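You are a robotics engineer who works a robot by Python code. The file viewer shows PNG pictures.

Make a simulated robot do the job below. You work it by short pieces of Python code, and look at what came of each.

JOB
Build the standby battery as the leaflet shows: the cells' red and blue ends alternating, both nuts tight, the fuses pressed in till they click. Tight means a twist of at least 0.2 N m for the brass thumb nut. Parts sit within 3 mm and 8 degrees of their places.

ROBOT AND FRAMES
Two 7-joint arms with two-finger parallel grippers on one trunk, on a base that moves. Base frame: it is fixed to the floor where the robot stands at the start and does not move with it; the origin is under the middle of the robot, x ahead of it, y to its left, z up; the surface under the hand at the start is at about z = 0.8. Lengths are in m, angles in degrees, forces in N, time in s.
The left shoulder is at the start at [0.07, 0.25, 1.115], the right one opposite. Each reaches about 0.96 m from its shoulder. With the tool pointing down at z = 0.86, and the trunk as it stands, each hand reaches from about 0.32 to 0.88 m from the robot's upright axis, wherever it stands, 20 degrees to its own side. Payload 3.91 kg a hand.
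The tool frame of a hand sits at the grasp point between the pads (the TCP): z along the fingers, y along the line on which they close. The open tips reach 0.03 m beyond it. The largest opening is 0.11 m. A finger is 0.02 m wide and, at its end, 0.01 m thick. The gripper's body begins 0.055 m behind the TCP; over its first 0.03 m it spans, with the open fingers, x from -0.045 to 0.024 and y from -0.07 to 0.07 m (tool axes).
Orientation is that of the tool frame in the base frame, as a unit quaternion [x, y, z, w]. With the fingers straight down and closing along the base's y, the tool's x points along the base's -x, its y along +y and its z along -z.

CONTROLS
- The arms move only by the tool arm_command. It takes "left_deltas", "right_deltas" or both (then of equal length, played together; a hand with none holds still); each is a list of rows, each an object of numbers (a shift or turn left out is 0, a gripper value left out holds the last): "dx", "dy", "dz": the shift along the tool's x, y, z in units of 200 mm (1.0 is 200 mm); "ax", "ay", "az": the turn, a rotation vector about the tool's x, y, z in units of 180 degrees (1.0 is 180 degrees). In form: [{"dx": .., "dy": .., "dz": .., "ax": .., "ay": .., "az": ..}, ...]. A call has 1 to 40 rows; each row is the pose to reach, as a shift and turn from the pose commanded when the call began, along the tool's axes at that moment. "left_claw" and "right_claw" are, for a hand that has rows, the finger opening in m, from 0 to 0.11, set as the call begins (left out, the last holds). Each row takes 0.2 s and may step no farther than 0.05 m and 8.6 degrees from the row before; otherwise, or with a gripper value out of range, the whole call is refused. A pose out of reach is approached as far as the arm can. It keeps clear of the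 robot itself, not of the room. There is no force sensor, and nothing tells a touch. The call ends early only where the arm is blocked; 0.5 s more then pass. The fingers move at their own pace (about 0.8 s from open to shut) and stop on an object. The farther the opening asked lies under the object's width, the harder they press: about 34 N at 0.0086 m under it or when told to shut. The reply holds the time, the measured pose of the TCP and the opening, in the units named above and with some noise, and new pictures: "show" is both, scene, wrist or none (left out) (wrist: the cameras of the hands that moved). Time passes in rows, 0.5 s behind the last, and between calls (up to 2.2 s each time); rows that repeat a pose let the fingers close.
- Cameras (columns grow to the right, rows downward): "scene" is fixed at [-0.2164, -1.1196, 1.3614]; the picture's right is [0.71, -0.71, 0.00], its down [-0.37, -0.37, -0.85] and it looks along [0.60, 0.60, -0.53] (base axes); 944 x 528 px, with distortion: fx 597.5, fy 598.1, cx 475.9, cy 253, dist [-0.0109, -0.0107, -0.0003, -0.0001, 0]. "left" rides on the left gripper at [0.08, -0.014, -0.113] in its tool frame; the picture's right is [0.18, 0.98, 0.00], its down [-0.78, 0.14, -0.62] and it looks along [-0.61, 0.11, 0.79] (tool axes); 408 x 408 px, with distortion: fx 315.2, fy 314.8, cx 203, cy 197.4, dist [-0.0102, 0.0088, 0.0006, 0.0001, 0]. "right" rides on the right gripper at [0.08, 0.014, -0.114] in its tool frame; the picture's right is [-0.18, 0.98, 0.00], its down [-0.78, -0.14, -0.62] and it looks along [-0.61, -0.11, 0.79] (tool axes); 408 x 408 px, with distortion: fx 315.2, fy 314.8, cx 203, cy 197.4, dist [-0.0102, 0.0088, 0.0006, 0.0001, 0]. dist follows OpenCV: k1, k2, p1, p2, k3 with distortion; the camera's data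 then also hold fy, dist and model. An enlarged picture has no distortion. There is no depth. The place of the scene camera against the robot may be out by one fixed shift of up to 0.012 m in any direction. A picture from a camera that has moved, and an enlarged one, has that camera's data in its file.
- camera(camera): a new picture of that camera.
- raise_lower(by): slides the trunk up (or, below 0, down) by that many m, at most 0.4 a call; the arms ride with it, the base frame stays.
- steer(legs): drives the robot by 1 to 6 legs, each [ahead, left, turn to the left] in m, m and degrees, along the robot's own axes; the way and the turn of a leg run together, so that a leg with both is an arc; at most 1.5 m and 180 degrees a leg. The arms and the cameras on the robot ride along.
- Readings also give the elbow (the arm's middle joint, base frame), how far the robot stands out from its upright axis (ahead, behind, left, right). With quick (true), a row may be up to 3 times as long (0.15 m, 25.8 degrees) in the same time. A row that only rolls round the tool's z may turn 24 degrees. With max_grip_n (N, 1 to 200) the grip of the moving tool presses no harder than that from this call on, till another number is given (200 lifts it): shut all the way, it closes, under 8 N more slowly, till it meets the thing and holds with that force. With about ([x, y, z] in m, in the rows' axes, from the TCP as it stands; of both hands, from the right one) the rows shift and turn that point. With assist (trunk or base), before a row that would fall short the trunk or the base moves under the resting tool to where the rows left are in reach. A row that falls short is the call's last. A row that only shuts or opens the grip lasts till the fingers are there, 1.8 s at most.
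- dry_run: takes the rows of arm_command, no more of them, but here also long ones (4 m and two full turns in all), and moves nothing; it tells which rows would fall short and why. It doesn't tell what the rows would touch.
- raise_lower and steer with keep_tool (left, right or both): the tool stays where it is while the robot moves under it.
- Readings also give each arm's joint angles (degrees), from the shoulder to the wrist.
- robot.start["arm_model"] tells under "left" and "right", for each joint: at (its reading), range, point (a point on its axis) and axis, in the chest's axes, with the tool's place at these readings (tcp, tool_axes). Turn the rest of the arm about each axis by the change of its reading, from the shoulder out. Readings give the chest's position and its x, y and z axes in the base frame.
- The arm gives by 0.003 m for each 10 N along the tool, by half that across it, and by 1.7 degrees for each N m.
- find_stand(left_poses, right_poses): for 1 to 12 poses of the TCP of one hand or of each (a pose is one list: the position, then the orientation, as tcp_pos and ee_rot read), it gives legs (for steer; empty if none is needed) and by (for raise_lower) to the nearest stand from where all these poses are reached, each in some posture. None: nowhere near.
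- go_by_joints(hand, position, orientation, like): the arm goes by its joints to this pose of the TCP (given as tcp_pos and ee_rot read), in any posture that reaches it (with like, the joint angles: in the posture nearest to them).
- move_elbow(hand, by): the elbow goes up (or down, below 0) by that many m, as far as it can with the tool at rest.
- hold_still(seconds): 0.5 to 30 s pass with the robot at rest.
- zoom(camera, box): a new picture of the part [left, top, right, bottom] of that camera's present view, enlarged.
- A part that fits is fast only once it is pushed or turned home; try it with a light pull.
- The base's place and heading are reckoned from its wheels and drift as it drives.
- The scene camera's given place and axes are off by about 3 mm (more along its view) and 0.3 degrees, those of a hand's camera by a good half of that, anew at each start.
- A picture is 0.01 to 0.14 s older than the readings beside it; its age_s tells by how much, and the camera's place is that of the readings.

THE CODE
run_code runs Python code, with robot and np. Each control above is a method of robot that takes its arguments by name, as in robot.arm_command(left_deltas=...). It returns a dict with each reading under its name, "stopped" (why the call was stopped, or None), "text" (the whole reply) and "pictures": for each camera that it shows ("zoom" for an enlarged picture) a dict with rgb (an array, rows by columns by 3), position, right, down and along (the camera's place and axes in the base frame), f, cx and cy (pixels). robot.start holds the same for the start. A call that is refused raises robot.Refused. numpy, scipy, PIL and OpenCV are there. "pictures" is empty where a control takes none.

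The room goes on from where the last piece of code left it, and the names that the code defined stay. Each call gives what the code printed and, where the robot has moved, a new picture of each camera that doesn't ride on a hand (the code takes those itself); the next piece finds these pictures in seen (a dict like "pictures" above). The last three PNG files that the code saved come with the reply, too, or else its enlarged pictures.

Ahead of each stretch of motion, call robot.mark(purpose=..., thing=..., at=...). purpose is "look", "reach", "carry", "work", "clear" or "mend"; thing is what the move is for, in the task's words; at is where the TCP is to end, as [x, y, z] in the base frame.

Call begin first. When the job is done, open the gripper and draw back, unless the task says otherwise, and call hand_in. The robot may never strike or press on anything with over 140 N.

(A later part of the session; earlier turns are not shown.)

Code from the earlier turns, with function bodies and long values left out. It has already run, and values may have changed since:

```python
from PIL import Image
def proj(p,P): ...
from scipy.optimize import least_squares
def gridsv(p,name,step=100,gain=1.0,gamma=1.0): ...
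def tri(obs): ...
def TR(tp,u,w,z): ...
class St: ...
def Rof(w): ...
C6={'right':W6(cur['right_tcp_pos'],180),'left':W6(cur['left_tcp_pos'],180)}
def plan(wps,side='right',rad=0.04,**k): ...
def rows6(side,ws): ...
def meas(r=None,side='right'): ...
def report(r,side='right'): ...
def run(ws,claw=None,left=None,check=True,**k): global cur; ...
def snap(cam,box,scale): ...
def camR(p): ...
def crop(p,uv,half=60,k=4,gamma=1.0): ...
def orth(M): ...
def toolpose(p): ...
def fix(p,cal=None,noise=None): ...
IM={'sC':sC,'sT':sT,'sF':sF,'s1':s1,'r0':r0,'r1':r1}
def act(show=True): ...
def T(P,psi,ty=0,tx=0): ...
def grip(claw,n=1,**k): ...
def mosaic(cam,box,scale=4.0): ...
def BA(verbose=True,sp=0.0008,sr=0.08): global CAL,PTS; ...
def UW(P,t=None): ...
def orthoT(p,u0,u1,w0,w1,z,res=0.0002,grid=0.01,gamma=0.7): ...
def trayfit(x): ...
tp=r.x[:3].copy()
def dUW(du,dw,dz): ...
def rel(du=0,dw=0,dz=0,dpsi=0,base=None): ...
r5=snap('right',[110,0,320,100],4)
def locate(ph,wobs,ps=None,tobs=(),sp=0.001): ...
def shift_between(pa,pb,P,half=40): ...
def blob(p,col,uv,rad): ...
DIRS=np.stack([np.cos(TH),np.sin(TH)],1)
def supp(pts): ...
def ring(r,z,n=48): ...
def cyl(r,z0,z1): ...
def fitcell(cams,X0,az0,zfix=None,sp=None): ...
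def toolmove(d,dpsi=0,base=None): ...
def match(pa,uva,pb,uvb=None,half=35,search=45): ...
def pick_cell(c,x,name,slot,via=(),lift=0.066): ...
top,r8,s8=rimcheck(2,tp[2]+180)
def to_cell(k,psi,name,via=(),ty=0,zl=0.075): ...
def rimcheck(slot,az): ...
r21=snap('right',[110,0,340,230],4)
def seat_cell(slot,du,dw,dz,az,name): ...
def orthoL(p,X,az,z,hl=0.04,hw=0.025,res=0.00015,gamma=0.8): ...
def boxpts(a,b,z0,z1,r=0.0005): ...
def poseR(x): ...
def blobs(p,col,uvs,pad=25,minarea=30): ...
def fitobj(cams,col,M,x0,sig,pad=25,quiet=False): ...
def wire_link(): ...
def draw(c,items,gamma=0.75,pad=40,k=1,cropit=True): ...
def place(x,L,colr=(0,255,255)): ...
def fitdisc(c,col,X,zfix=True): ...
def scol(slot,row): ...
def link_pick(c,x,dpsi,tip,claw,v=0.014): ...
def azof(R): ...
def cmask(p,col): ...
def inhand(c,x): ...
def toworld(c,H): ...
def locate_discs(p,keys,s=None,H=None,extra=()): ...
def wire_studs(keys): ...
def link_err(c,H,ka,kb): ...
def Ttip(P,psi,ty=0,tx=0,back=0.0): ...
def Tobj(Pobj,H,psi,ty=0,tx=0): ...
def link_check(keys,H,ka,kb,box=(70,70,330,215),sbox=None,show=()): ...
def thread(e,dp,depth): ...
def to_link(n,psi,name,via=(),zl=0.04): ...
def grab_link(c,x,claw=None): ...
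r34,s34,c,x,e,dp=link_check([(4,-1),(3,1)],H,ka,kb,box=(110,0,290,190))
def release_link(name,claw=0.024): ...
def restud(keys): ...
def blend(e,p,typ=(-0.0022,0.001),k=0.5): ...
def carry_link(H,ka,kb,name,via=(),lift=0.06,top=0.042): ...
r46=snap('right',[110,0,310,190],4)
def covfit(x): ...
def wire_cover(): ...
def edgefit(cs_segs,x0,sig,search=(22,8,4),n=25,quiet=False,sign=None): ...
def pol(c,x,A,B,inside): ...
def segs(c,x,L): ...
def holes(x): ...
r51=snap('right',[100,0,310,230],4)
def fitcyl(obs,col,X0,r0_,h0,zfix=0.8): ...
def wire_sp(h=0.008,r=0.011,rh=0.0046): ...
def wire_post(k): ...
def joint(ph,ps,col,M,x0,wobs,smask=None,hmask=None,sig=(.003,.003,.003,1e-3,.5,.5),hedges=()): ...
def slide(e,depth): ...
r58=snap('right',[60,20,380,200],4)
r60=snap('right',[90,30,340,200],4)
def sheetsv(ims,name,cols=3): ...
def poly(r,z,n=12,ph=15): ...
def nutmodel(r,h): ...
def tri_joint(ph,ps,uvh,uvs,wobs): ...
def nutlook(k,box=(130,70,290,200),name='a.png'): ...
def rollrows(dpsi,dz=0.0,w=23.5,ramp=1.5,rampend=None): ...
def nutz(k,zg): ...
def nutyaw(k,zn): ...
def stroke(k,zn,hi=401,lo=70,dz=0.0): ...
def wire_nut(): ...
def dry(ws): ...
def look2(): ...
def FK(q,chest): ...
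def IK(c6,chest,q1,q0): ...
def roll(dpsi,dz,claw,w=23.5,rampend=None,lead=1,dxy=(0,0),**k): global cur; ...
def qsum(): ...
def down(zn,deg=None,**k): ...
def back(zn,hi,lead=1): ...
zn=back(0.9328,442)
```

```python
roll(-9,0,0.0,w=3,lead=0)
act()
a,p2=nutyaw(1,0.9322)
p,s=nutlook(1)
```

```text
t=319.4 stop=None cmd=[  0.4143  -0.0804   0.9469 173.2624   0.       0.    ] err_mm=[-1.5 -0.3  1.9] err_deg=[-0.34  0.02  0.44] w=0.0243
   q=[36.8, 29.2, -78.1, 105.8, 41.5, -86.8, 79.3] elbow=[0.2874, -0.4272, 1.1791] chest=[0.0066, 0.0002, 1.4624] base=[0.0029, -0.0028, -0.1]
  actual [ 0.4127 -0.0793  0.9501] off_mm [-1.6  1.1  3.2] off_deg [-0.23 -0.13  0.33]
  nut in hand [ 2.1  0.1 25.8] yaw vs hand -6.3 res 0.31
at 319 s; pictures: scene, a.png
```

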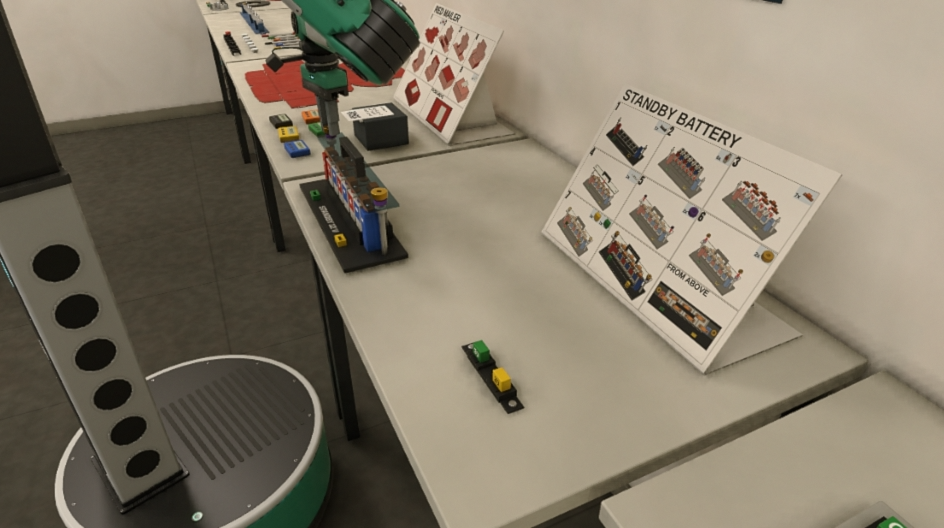

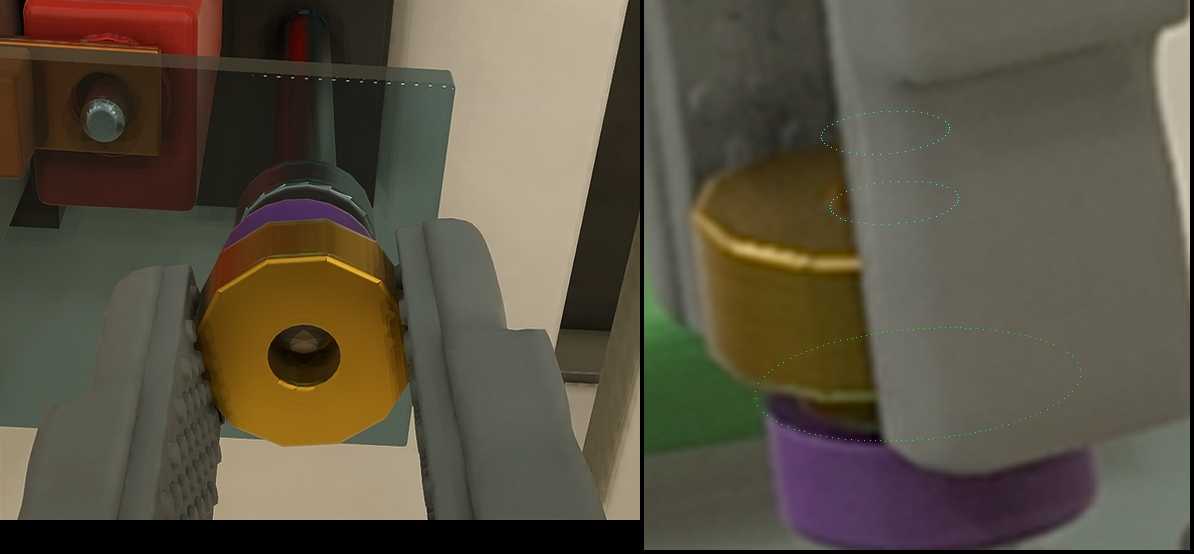

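```python
roll(-15,0,0.0,w=3.5,lead=0)
act()
a,p2=nutyaw(1,0.9322)
p,s=nutlook(1)
```

```text
t=321.0 stop=None cmd=[  0.4143  -0.0804   0.9469 158.2624   0.       0.    ] err_mm=[-1.6 -0.3  2.1] err_deg=[-0.23  0.04  0.76] w=0.0251
   q=[33.7, 28.6, -74.4, 105.8, 39.6, -88.8, 91.9] elbow=[0.2752, -0.4218, 1.1641] chest=[0.0047, 0.0, 1.4612] base=[0.0029, -0.0028, -0.1]
  actual [ 0.4125 -0.0805  0.9503] off_mm [-1.8 -0.   3.4] off_deg [-0.26 -0.09  0.63]
  nut in hand [ 0.9  0.1 25.7] yaw vs hand 0.3 res 0.37
at 321 s; pictures: scene, a.png
```

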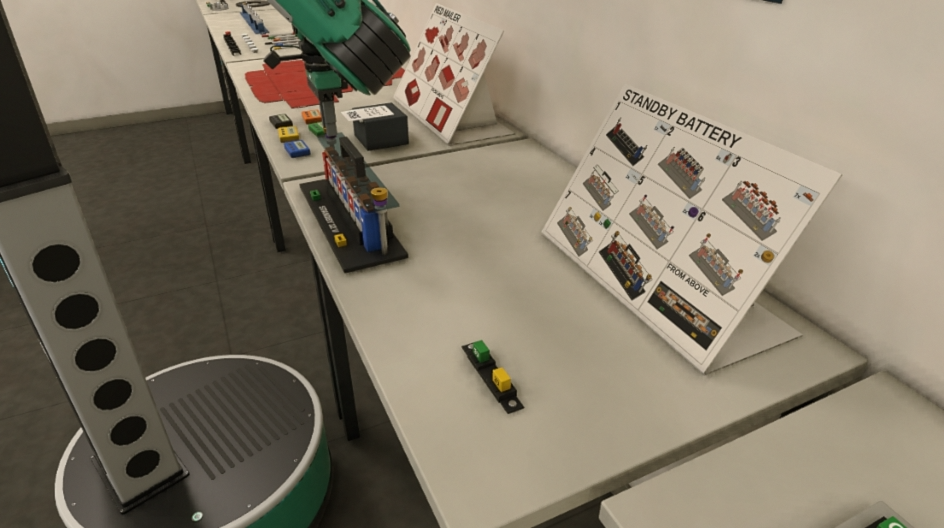

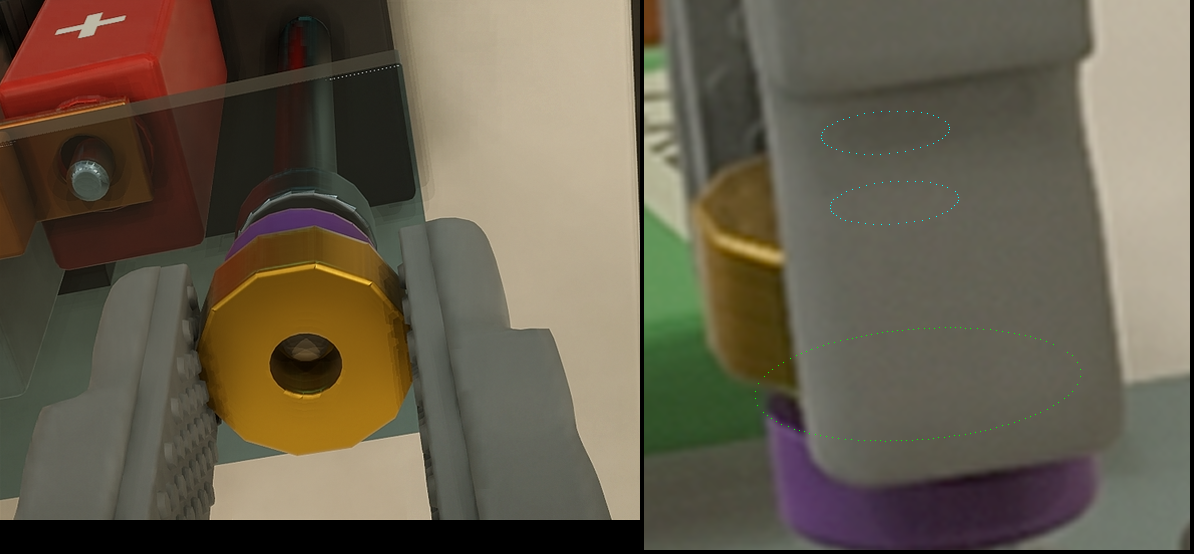

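```python
sF2=snap('scene',[440,325,544,425],6)
sG=snap('scene',[290,175,370,260],6)
gridsv(sF2,'a.png',50,gamma=0.8);gridsv(sG,'b.png',50,gamma=0.7)
print(type(r58), r58.keys() if isinstance(r58,dict) else '')
Image.fromarray(r58['rgb']).save('c.png')
print(PTS.keys());print({k:UW(PTS[k]) for k in('gs','ys')})
```

```text
<class 'dict'> dict_keys(['position', 'right', 'down', 'along', 'f', 'cx', 'cy', 'cam', 'rgb', 't', 'c6', 'tcp', 'width'])
dict_keys(['Cr', 'Cb', 'Br', 'Bb', 'Fb', 'nut', 'L2a', 'L2b', 'leaf', 'leaf2', 'L3a', 'postL', 'gs', 'cht', 'chb', 'hr', 'hb', 'postR', 'bs', 'ys', 'h6b', 'h6r'])
{'gs': array([-0.0602,  0.0994,  0.824 ]), 'ys': array([-0.06  , -0.0984,  0.8239])}
at 321 s; pictures: a.png, b.png, c.png
```

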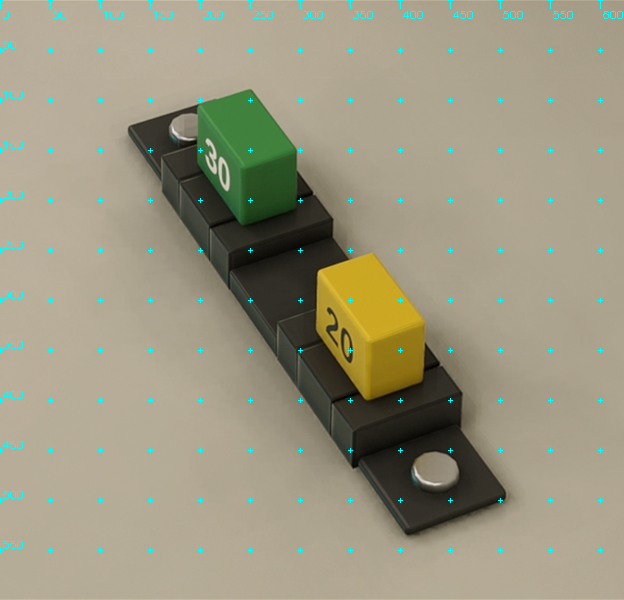

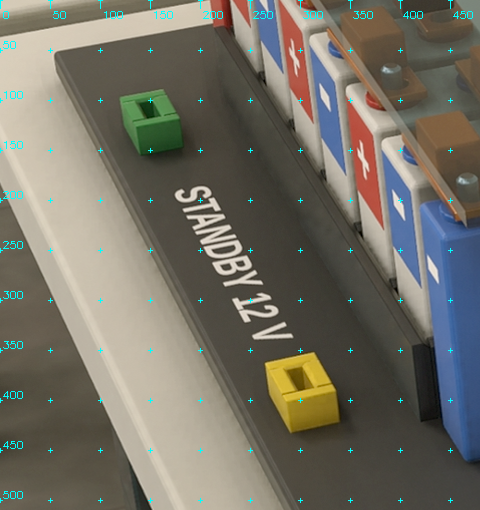

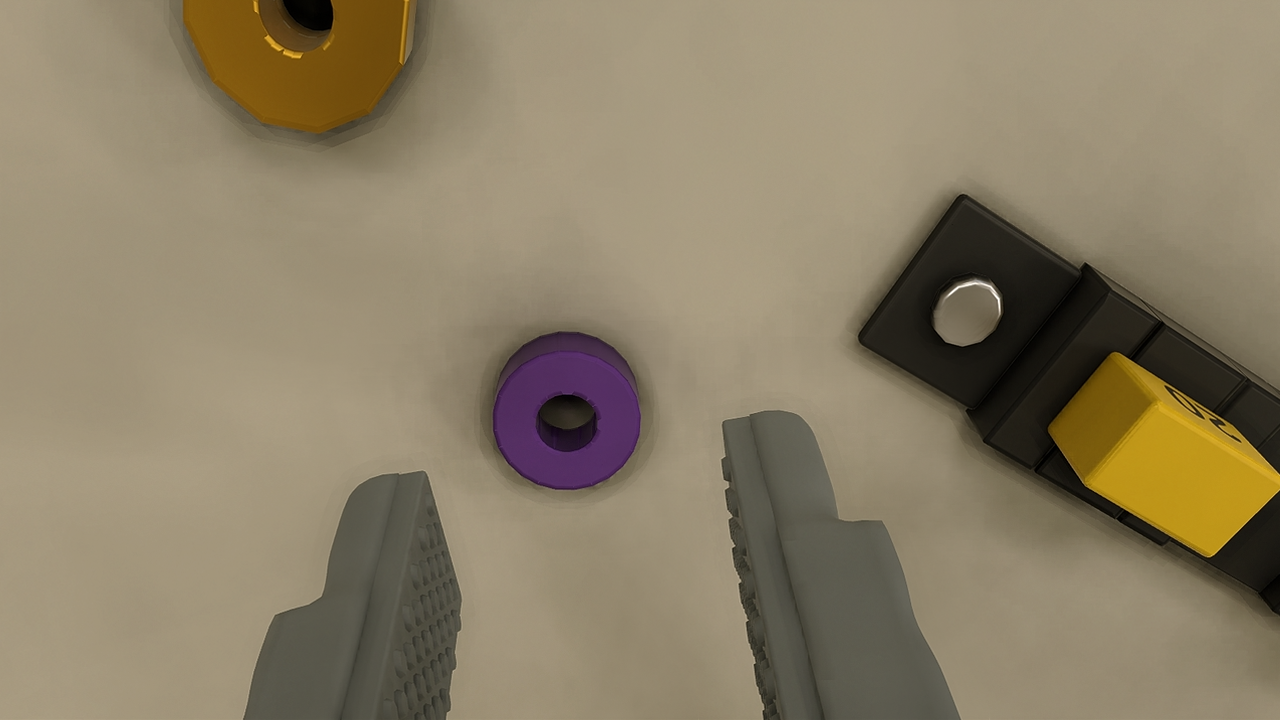

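```python
sL=snap('scene',[555,195,745,365],6)
Image.fromarray(sL['rgb']).save('a.png')
print([k for k in IM])
```

```text
['sC', 'sT', 'sF', 's1', 'r0', 'r1', 'r2', 'r4', 's4', 'r21', 's21']
at 321 s; pictures: a.png
```

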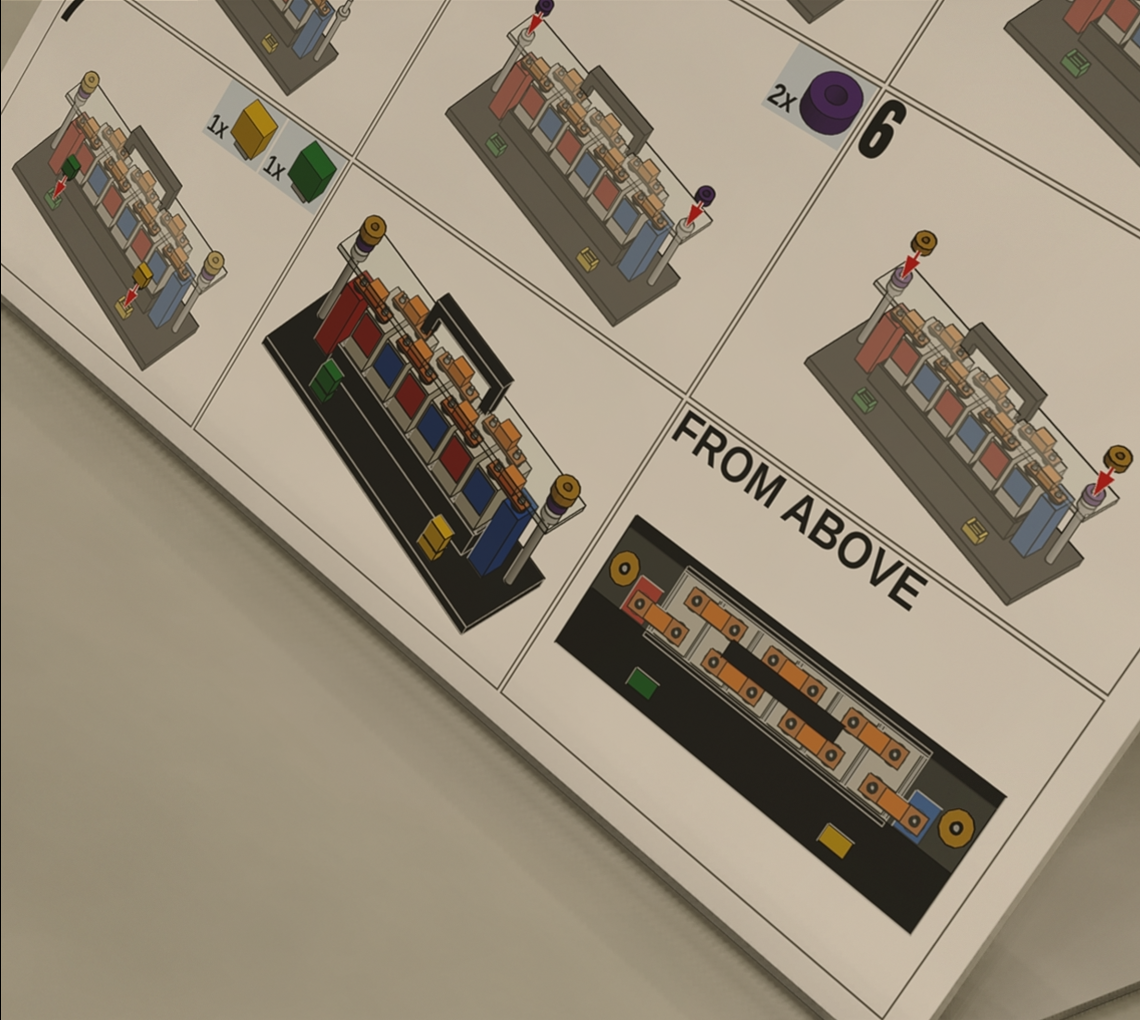

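```python
cF=fix(sF2);c58=fix(r58)
print(tri([(cF,370,340),(c58,1086,481)]),tri([(cF,424,323),(c58,1086,481)]),tri([(cF,370,340),(c58,1159,402)]))
def ringmask(c,col,uv):
    return supp(blobs(c,col,np.array(uv,float),20))
sy=ringmask(cF,'yellow',[(317,268),(372,252),(424,323),(424,384),(368,400),(317,325)])
hy=ringmask(c58,'yellow',[(1048,431),(1114,352),(1279,480),(1210,557),(1086,481)])
hm=DIRS[:,0]<0.2
def f(y):
    M=boxpts(y[4],y[5],0,y[6],0.001);Wd=y[:3]+M@poseR([0,0,0,y[3],0,0]).T
    return np.r_[supp(proj(cF,Wd))-sy,(supp(proj(c58,Wd))-hy)[hm]]
r=least_squares(f,[0.21,-0.745,0.815,70,0.012,0.0075,0.02],x_scale=[.001]*3+[1]+[.001]*3,loss='cauchy');FY=r.x;print(FY,UW(FY[:3]),np.median(np.abs(r.fun)),np.abs(r.fun).max())
FUSE=boxpts(FY[4],FY[5],0,FY[6],0.001)
xg=fitobj([cF],'green',FUSE,[0.23,-0.68,FY[2],FY[3],0,0],[.01,.01,.00001,5,1e-3,1e-3])
xy=fitobj([cF],'yellow',FUSE,[FY[0],FY[1],FY[2],FY[3],0,0],[.01,.01,.00001,5,1e-3,1e-3])
print(UW(xg[:3]),UW(xy[:3]),np.degrees(np.arctan2(*(xg[:2]-xy[:2])[::-1])))
```

```text
(array([ 0.223 , -0.7475,  0.7981]), array([4.486, 4.486])) (array([ 0.2121, -0.7667,  0.8261]), array([0.146, 0.146])) (array([ 0.1993, -0.7629,  0.8274]), array([0.0373, 0.0373]))
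[ 0.2103 -0.753   0.8085 69.6991  0.0132  0.0074  0.0172] [ 0.0367 -0.5321  0.8085] 0.4845107311891752 2.4534818994471834
  fit green [ 0.2305 -0.6958  0.8085 69.2921  0.      0.    ] med res [0.75] >2px [9]
  fit yellow [ 0.2102 -0.7528  0.8085 68.9366  0.      0.    ] med res [0.49] >2px [0]
[ 0.0364 -0.4715  0.8085] [ 0.0365 -0.5319  0.8085] 70.40599299712459
at 321 s; pictures: none, as the robot has not moved
```

```python
cand={k:v for k,v in list(globals().items()) if isinstance(v,dict) and 'rgb' in v and v.get('cam')=='right'}
cand.update({'IM'+k:v for k,v in IM.items() if v.get('cam')=='right'})
out=[]
for k,v in cand.items():
    try:c=fix(v)
    except Exception: continue
    for s_ in('gs','ys'):
        X=PTS[s_];uv=proj(c,X);h,w=v['rgb'].shape[:2]
        if (X-c['position'])@c['along']>0.05 and 30<uv[0]<w-30 and 30<uv[1]<h-30:
            m=cmask(v,'green' if s_=='gs' else 'yellow')[int(uv[1])-30:int(uv[1])+30,int(uv[0])-30:int(uv[0])+30]
            if (m>0).mean()>0.3: out.append((k,s_,uv,v.get('t'),round(c['f']/np.linalg.norm(X-c['position'])/1000,1)))
for o in out: print(o)
```

```text
('r3', 'gs', array([1113.6876,  224.259 ]), 12.6, np.float64(4.6))
('r4', 'gs', array([1122.7035,  218.0716]), 14.3, np.float64(4.6))
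('c4', 'gs', array([1131.5142,  208.5025]), 14.3, np.float64(4.6))
('r5', 'gs', array([744.7842, 345.2775]), 15.8, np.float64(5.6))
('r8', 'gs', array([757.5348, 566.0352]), 28.6, np.float64(5.3))
('r18', 'ys', array([738.7489,  87.9519]), 70.1, np.float64(6.0))
('r21', 'ys', array([748.0726, 362.9985]), 84.4, np.float64(5.6))
('r33', 'gs', array([648.416 , 605.7809]), 118.4, np.float64(4.7))
('r34', 'gs', array([674.1998, 637.5046]), 119.5, np.float64(4.9))
('r45', 'ys', array([638.2025, 437.5456]), 167.0, np.float64(5.1))
('r46', 'ys', array([657.815 , 464.0892]), 168.3, np.float64(5.3))
('r50', 'gs', array([731.8806, 673.4561]), 179.6, np.float64(3.9))
('r51', 'gs', array([748.8231, 702.5811]), 181.0, np.float64(4.0))
('r60', 'ys', array([932.7792, 110.3817]), 203.5, np.float64(4.6))
('IMr4', 'gs', array([1122.7035,  218.0716]), 14.3, np.float64(4.6))
('IMr21', 'ys', array([748.0726, 362.9985]), 84.4, np.float64(5.6))
at 321 s; pictures: none, as the robot has not moved
```

```python
sheetsv([crop(v,proj(fix(v),PTS[s_]+[0,0,-0.004]),100,3,0.75) for v,s_ in((r5,'gs'),(r8,'gs'),(r34,'gs'),(r21,'ys'),(r46,'ys'),(r60,'ys'))],'a.png',3)
```

```text
at 321 s; pictures: a.png
```

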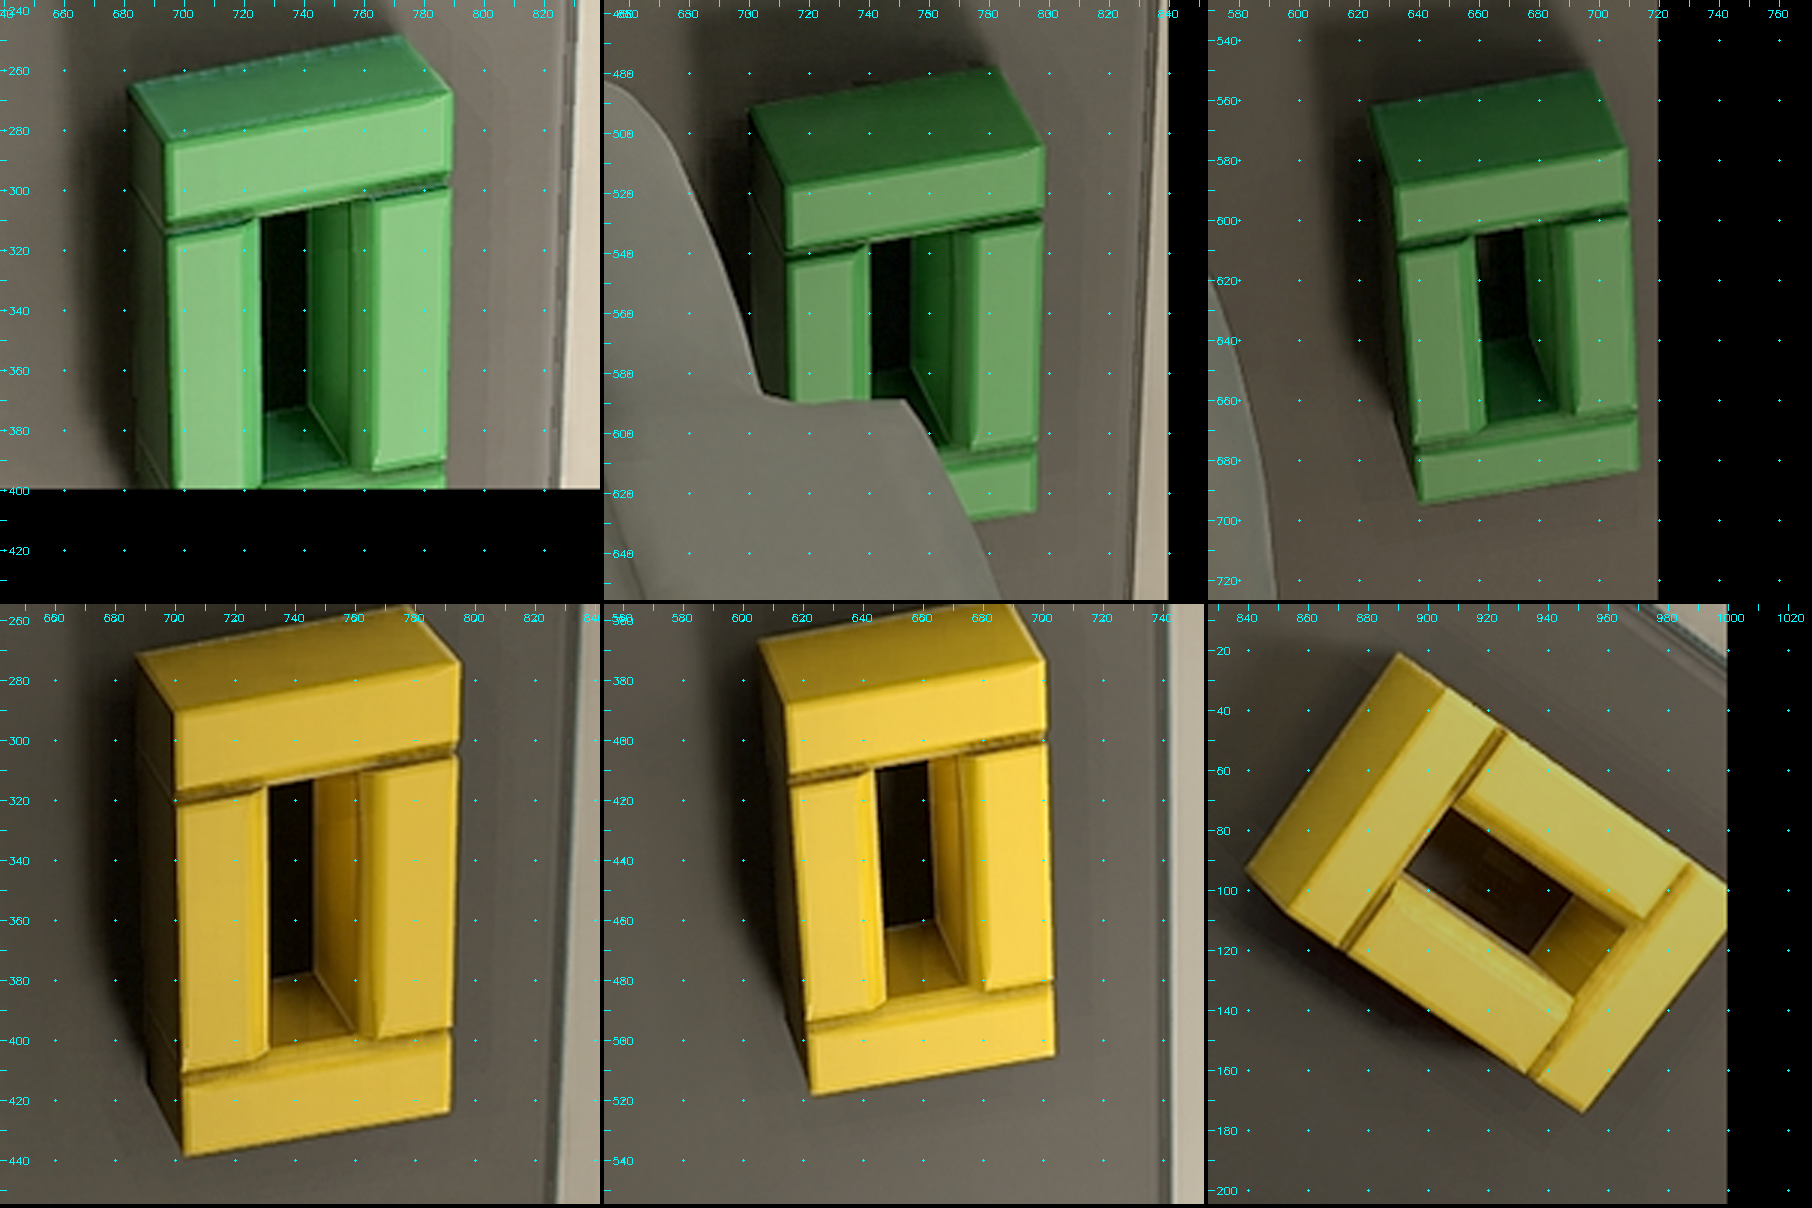

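```python
cG=fix(sG)
obs=[(cG,'yellow','ys'),(fix(r21),'yellow','ys'),(fix(r46),'yellow','ys'),(cG,'green','gs'),(fix(r34),'green','gs'),(fix(r51),'green','gs')][:5]
B0=boxpts(0.0138,0.0083,-0.012,0,0.0004)
SS=[supp(blobs(c,col,proj(c,PTS[k]+B0@poseR([0,0,0,tp[2]+90,0,0]).T),15)) for c,col,k in obs]
def f(y):
    M=boxpts(y[0],y[1],y[2]-y[3],0,0.0004)@poseR([0,0,0,tp[2]+90,0,0]).T
    X={'gs':np.r_[y[4:6],y[3]],'ys':np.r_[y[6:8],y[3]]}
    return np.concatenate([supp(proj(c,X[k]+M))-s for (c,col,k),s in zip(obs,SS)])
r=least_squares(f,np.r_[0.0138,0.0083,0.811,0.824,PTS['gs'][:2],PTS['ys'][:2]],x_scale=.001,loss='cauchy');y=r.x
print(y,UW(np.r_[y[4:6],y[3]]),UW(np.r_[y[6:8],y[3]]),np.round(np.median(np.abs(r.fun.reshape(5,-1)),1),2))
SOCK=boxpts(y[0],y[1],y[2]-y[3],0,0.0004);SK={'green':np.r_[y[4:6],y[3]],'yellow':np.r_[y[6:8],y[3]]}
OFF=np.array([-0.002,0.001,0.0025])
PSF=tp[2]+180;TYF=-10
def Tfuse(x,dz=0): return Ttip(x[:3]+[0,0,0.0106+dz],x[3]+90,TYF,back=-0.0066)
xg[3]=xy[3]=70.2
g=Tfuse(xg,0.026);print(g)
wps=[rel(0,0,0.05),Ttip(TR(tp,-0.05,0.02,0.975),PSF,-3),Ttip(TR(tp,-0.01,-0.28,0.965),PSF,-8),Tfuse(xg,0.06),g]
ws=plan(wps,rad=[0.025,0.1,0.1,0.02],v=0.045,rampend=2.5)
d=dry(ws)
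for w_ in ws: print(np.round(UW(w_[:3]+OFF+Rof(w_)[:,2]*0.03),3),np.round(w_[3:],1))
```

```text
[ 0.0126  0.0075  0.8118  0.8235  0.3323 -0.1254  0.2654 -0.3124] [-0.0603  0.0999  0.8235] [-0.0601 -0.0987  0.8235] [0.53 0.35 8.36 0.55 0.73]
[  0.2287  -0.6955   0.8657 160.2    -10.       0.    ]
19 every row is in reach
[-0.     0.17   0.934] [158.3   0.    0. ]
[-0.006  0.154  0.969] [158.5  -0.3   0. ]
[-0.019  0.113  0.972] [159.   -1.1   0. ]
[-0.032  0.072  0.973] [159.6  -2.    0. ]
[-0.039  0.029  0.973] [159.9  -2.8   0. ]
[-0.041 -0.014  0.973] [160.2  -3.5   0. ]
[-0.039 -0.058  0.972] [160.3  -4.3   0. ]
[-0.034 -0.101  0.971] [160.3  -5.    0. ]
[-0.028 -0.144  0.97 ] [160.3  -5.7   0. ]
[-0.022 -0.187  0.968] [160.3  -6.4   0. ]
[-0.016 -0.23   0.964] [160.3  -7.1   0. ]
[-0.009 -0.272  0.956] [160.3  -7.7   0. ]
[-0.001 -0.313  0.945] [160.3  -8.3   0. ]
[ 0.008 -0.353  0.93 ] [160.2  -8.8   0. ]
[ 0.018 -0.391  0.911] [160.2  -9.2   0. ]
[ 0.027 -0.429  0.893] [160.2  -9.6   0. ]
[ 0.036 -0.466  0.872] [160.2  -9.9   0. ]
[ 0.038 -0.471  0.847] [160.2 -10.    0. ]
[ 0.038 -0.471  0.839] [160.2 -10.    0. ]
at 321 s; pictures: scene
```

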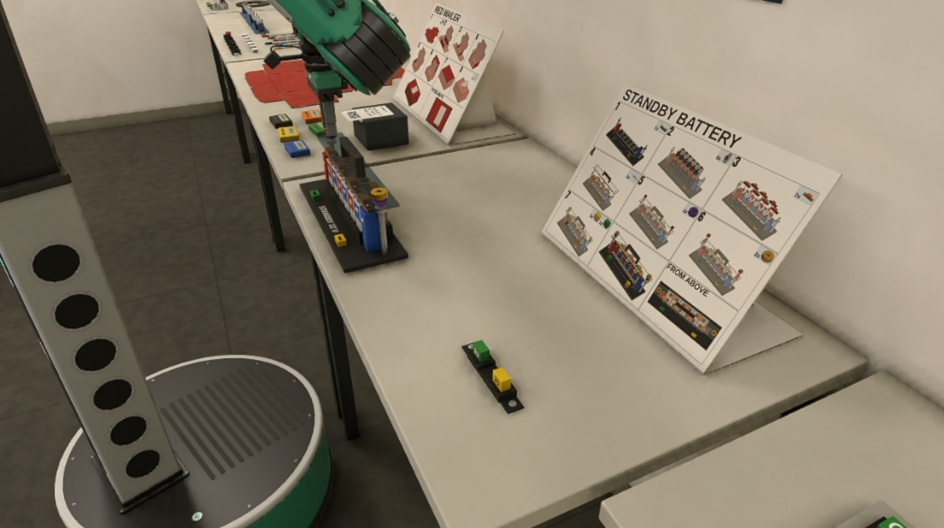

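```python
robot.mark(purpose='clear',thing='second brass nut',at=list(map(float,C6['right'][:3]+[0,0,0.05])))
grip(0.043,max_grip_n=200);act()
z,s=nutz(1,0.9322)
wps=[rel(0,0,0.058),Ttip(TR(tp,-0.05,0.02,0.977),PSF,-3),Ttip(TR(tp,-0.01,-0.28,0.967),PSF,-8),Tfuse(xg,0.06),g]
ws=plan(wps,rad=[0.022,0.1,0.1,0.02],v=0.045,ramp=2,rampend=2.5)
robot.mark(purpose='reach',thing='green fuse',at=list(map(float,Tfuse(xg)[:3])))
run(ws);act()
r70=snap('right',[90,20,330,240],4);sF3=snap('scene',[420,290,560,425],6)
sheetsv([r70['rgb'],sF3['rgb']],'a.png',2)
```

```text
t=321.6 stop=None cmd=[  0.4143  -0.0804   0.9469 158.2624   0.       0.    ] err_mm=[-3.7  1.4  2.7] err_deg=[-0.25 -0.07  0.17] w=0.0433
   q=[33.6, 28.4, -74.2, 105.7, 39.6, -88.9, 92.3] elbow=[0.2726, -0.4236, 1.1653] chest=[0.0048, 0.0011, 1.4631] base=[0.0029, -0.0028, -0.1]
  actual [ 0.4118 -0.079   0.9493] off_mm [-2.5  1.5  2.5] off_deg [-0.38  0.03 -0.01]
  nut top z 0.93450 du -1.50 score 5
t=326.5 stop=None cmd=[  0.2287  -0.6955   0.8657 160.2    -10.       0.    ] err_mm=[-4.2  3.   2.7] err_deg=[ 0.23 -0.06 -0.07] w=0.0433
   q=[4.9, 85.0, -77.0, 82.9, 80.8, -8.2, 27.3] elbow=[0.0744, -0.6471, 1.4068] chest=[0.0049, -0.0015, 1.4621] base=[0.0029, -0.0028, -0.1]
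  actual [ 0.2268 -0.6936  0.8694] off_mm [-1.9  1.9  3.8] off_deg [ 0.19 -0.05 -0.23]
at 327 s; pictures: scene, a.png
```

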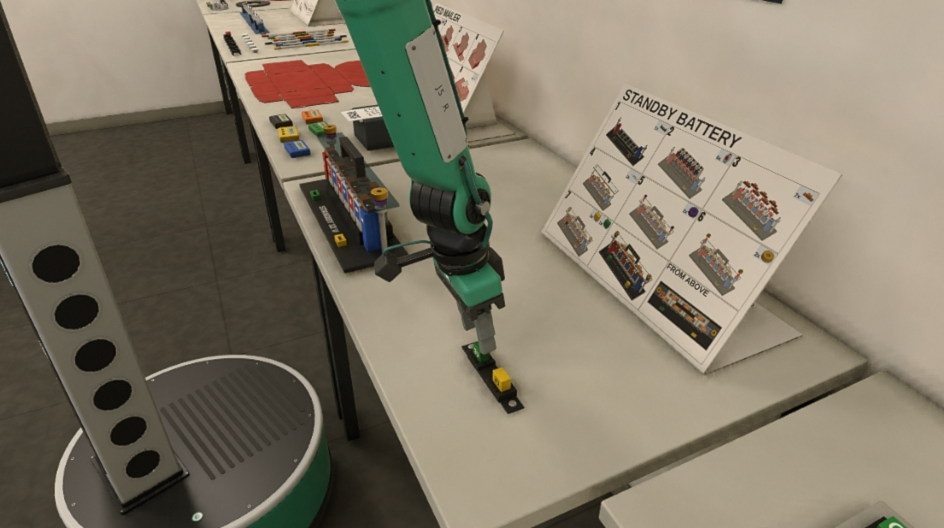

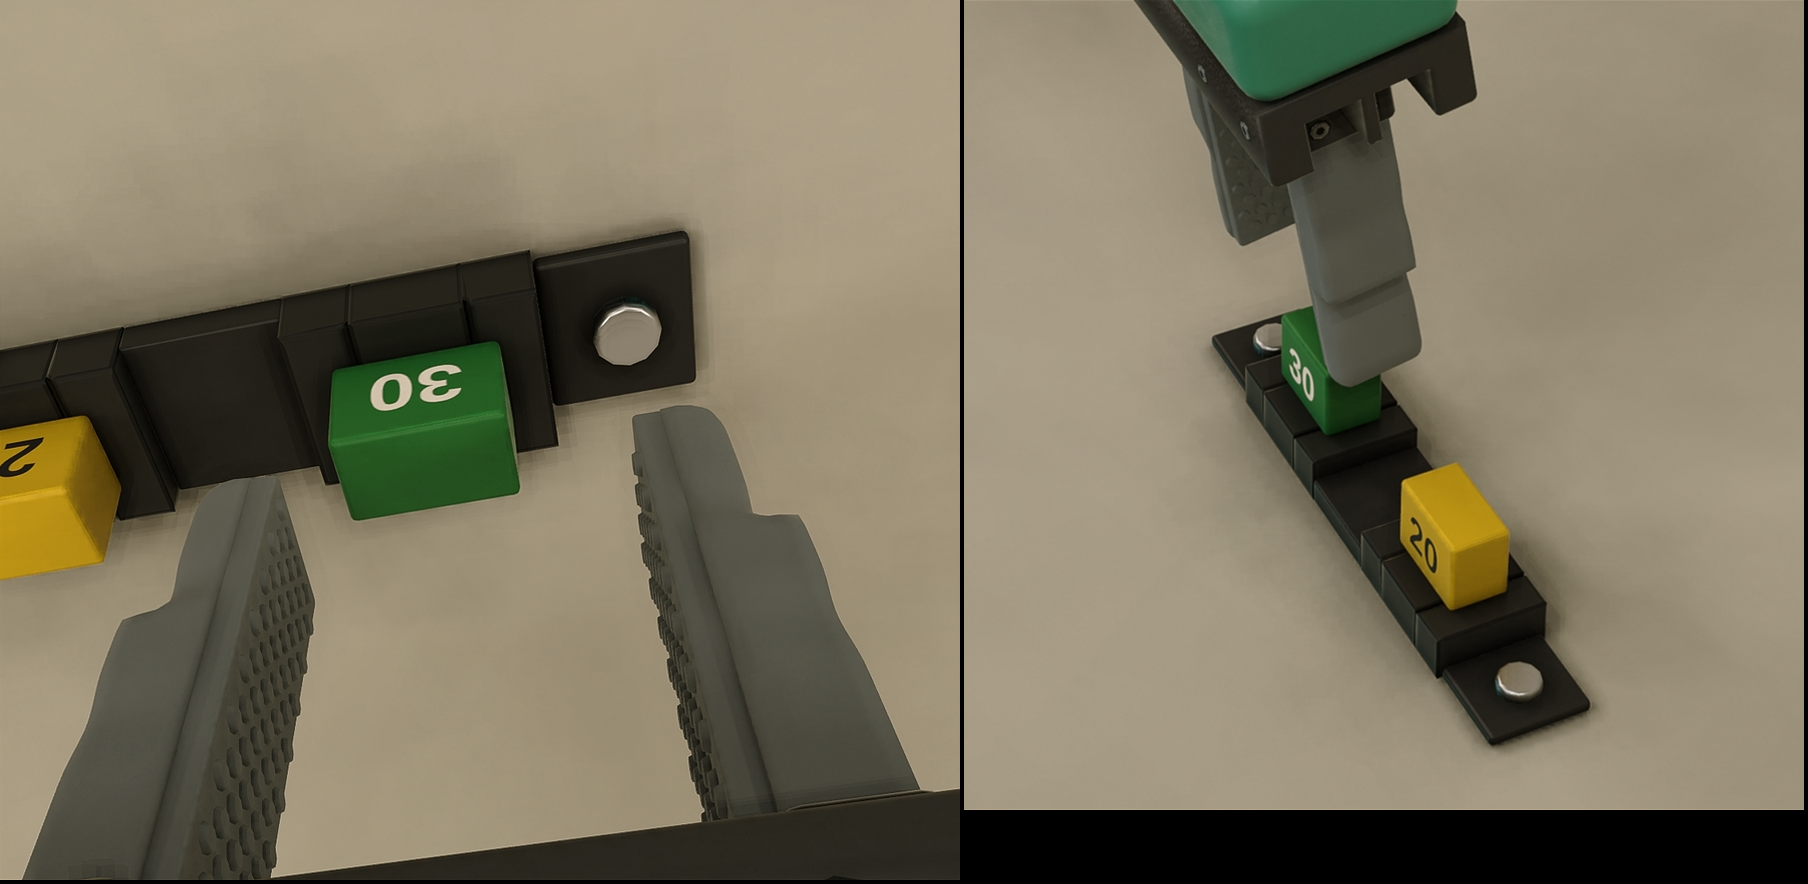

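```python
c70=fix(r70)
hg=supp(blobs(c70,'green',proj(c70,xg[:3]+FUSE@poseR(xg).T),20))
sg=supp(blobs(cF,'green',proj(cF,xg[:3]+FUSE@poseR(xg).T),20))
def f(y):
    M=boxpts(y[4],y[5],0,y[6],0.001);Wd=y[:3]+M@poseR([0,0,0,y[3],0,0]).T
    return np.r_[supp(proj(cF,Wd))-sg,(supp(proj(c70,Wd))-hg)]
r=least_squares(f,np.r_[xg[:4],FY[4:]],x_scale=[.001]*3+[1]+[.001]*3,loss='cauchy');FG=r.x;print(FG,UW(FG[:3]),np.median(np.abs(r.fun)),np.abs(r.fun).max())
print(inhand(c70,np.r_[FG[:4],0,0])[0])
def wire_box(a,b,z0,z1):
    q=lambda z:np.array([[a,b,z],[-a,b,z],[-a,-b,z],[a,-b,z],[a,b,z]])
    return [q(z0),q(z1)]+[np.array([[sx*a,sy*b,z0],[sx*a,sy*b,z1]]) for sx in(-1,1) for sy in(-1,1)]
it=place(np.r_[FG[:4],0,0],wire_box(FG[4],FG[5],0,FG[6]))
sheetsv([draw(c70,it,k=3,pad=20),draw(cF,it,k=4,pad=20)],'a.png',2)
```

```text
[ 0.2276 -0.699   0.8116 70.235   0.0122  0.0071  0.0183] [ 0.0347 -0.4754  0.8116] 0.9407238738898513 14.545513624451644
[ 0.0075 -0.005   0.0574]
at 327 s; pictures: a.png
```

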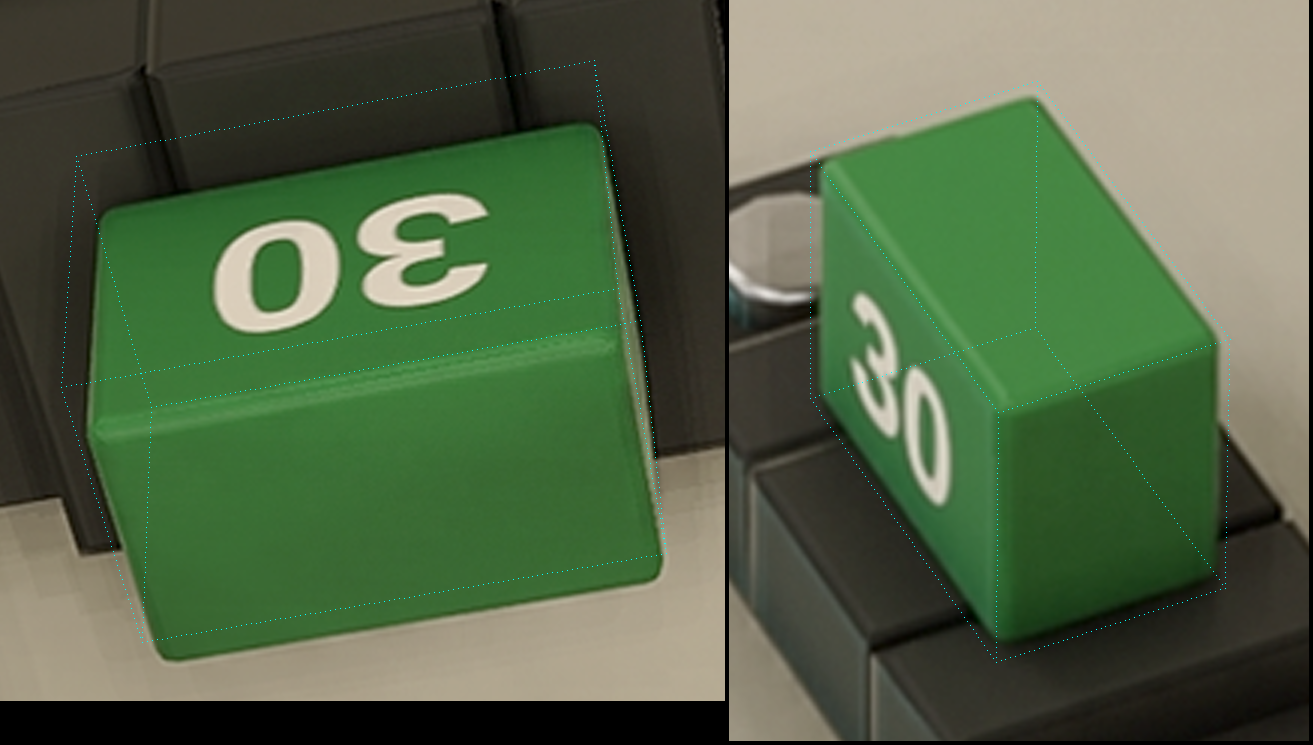

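```python
def f(y,parts=False):
    M=boxpts(y[0],y[1],0,y[2],y[3])@poseR([0,0,0,y[4],0,0]).T
    G=np.r_[y[6:8],y[5]]+M;Y=np.r_[y[8:10],y[5]]+M
    ca=fix(r70,noise=np.r_[y[10:13],0,0,0]);cb=fix(r58,noise=np.r_[y[13:16],0,0,0])
    o=[supp(proj(cF,G))-sg,supp(proj(cF,Y))-sy,supp(proj(ca,G))-hg,(supp(proj(cb,Y))-hy)[hm]]
    if parts:return o
    return np.concatenate(o+[y[10:16]/0.0006])
r=least_squares(f,np.r_[0.012,0.007,0.018,0.001,70.3,0.811,FG[:2],FY[:2],np.zeros(6)],x_scale=[.001]*4+[1]+[.001]*11,loss='soft_l1');y=r.x
print(y[:6]*[1000,1000,1000,1000,1,1],UW(np.r_[y[6:8],y[5]]),UW(np.r_[y[8:10],y[5]]),y[10:]*1000,[np.round(np.median(np.abs(e)),2) for e in f(y,True)])
FD=y[:4].copy();FUSE=boxpts(FD[0],FD[1],0,FD[2],FD[3])
xg=np.r_[y[6:8],y[5],y[4],0,0];xy=np.r_[y[8:10],y[5],y[4],0,0]
r70['noise']=np.r_[y[10:13],0,0,0];c70=fix(r70);print(inhand(c70,xg)[0],(c70['P']-r70['c6'][:3])*1000)
it=place(xg,wire_box(FD[0],FD[1],0,FD[2]))
sheetsv([draw(c70,it,k=3,pad=20),draw(cF,it,k=4,pad=20)],'a.png',2)
```

```text
[12.2198  7.1015 17.7252  0.6414 69.9201  0.8098] [ 0.0357 -0.4733  0.8098] [ 0.0358 -0.5333  0.8098] [-1.9706  3.2276  0.6105 -0.529   0.6073 -0.3334] [np.float64(0.41), np.float64(0.41), np.float64(0.55), np.float64(0.28)]
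[ 0.004  -0.0053  0.0605] [-3.8234  5.1027  4.3652]
at 327 s; pictures: a.png
```

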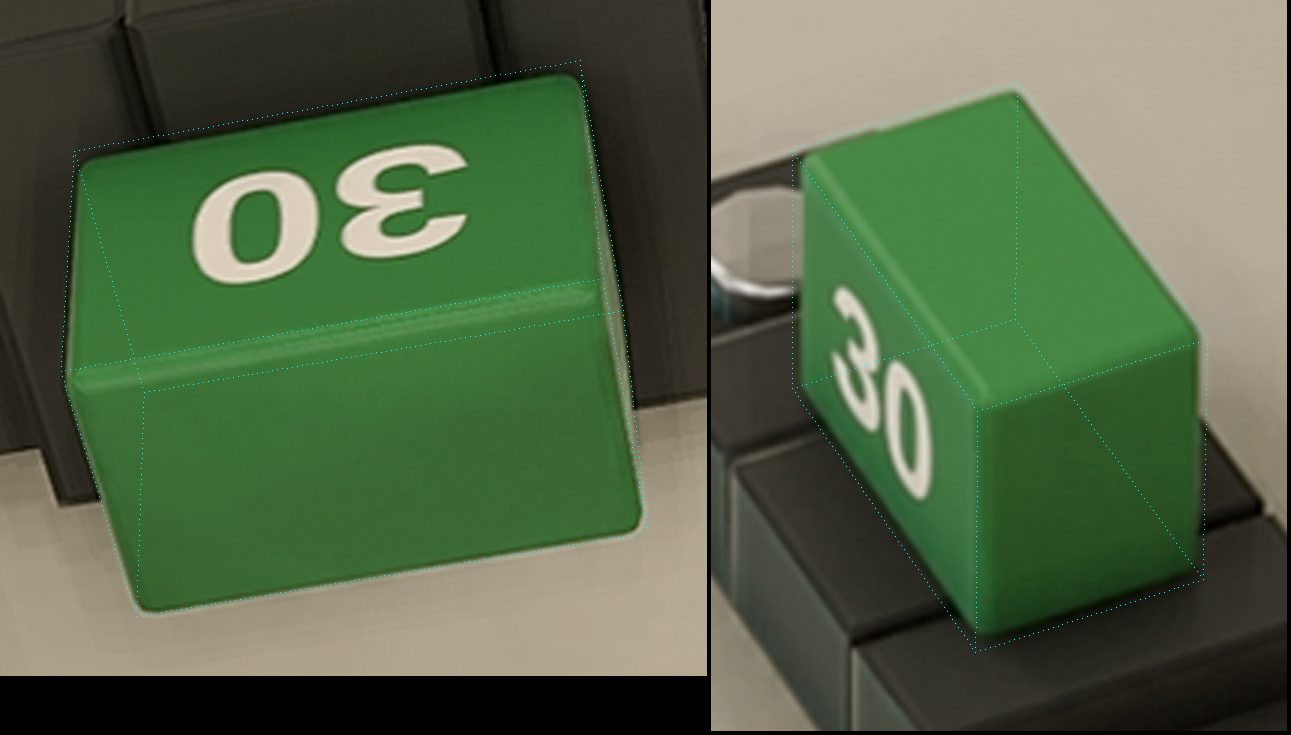

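```python
d=xg[:3]+[0,0,0.0108]-(c70['P']+c70['R']@[0,0,0.0234]);print(d*1000)
b=C6['right'].copy();g=b+np.r_[d,0,0,0];mid=b+np.r_[d[:2],d[2]*0.4,0,0,0]
robot.mark(purpose='reach',thing='green fuse',at=list(map(float,g[:3])))
run(plan([mid,g],rad=0.006,v=0.009),claw=0.038);act()
r71=snap('right',[110,40,310,220],4);sF4=snap('scene',[440,305,530,395],6)
c=fix(r71);x=fitobj([c],'green',FUSE,xg,[.004,.004,.004,3,1e-3,1e-3]);print(inhand(c,x)[0],c['R'].T@(x[:3]+[0,0,0.0108]-c['P']))
sheetsv([r71['rgb'],sF4['rgb']],'a.png',2)
```

```text
[  0.5738  -5.6789 -26.4234]
t=327.9 stop=None cmd=[  0.2292  -0.7011   0.8393 160.2    -10.       0.    ] err_mm=[-2.1  0.2  1.8] err_deg=[ 0.25  0.05 -0.07] w=0.0381
   q=[4.6, 80.8, -76.3, 77.0, 93.4, -8.4, 13.5] elbow=[0.0827, -0.6439, 1.3808] chest=[0.0049, -0.0016, 1.4621] base=[0.0029, -0.0028, -0.1]
  actual [ 0.2279 -0.7     0.8418] off_mm [-1.4  1.1  2.5] off_deg [ 0.18  0.05 -0.17]
  fit green [ 0.23   -0.7003  0.8096 70.3436  0.      0.    ] med res [0.44] >2px [3]
[0.0035 0.0004 0.0321] [0.0016 0.0004 0.0215]
at 328 s; pictures: scene, a.png
```

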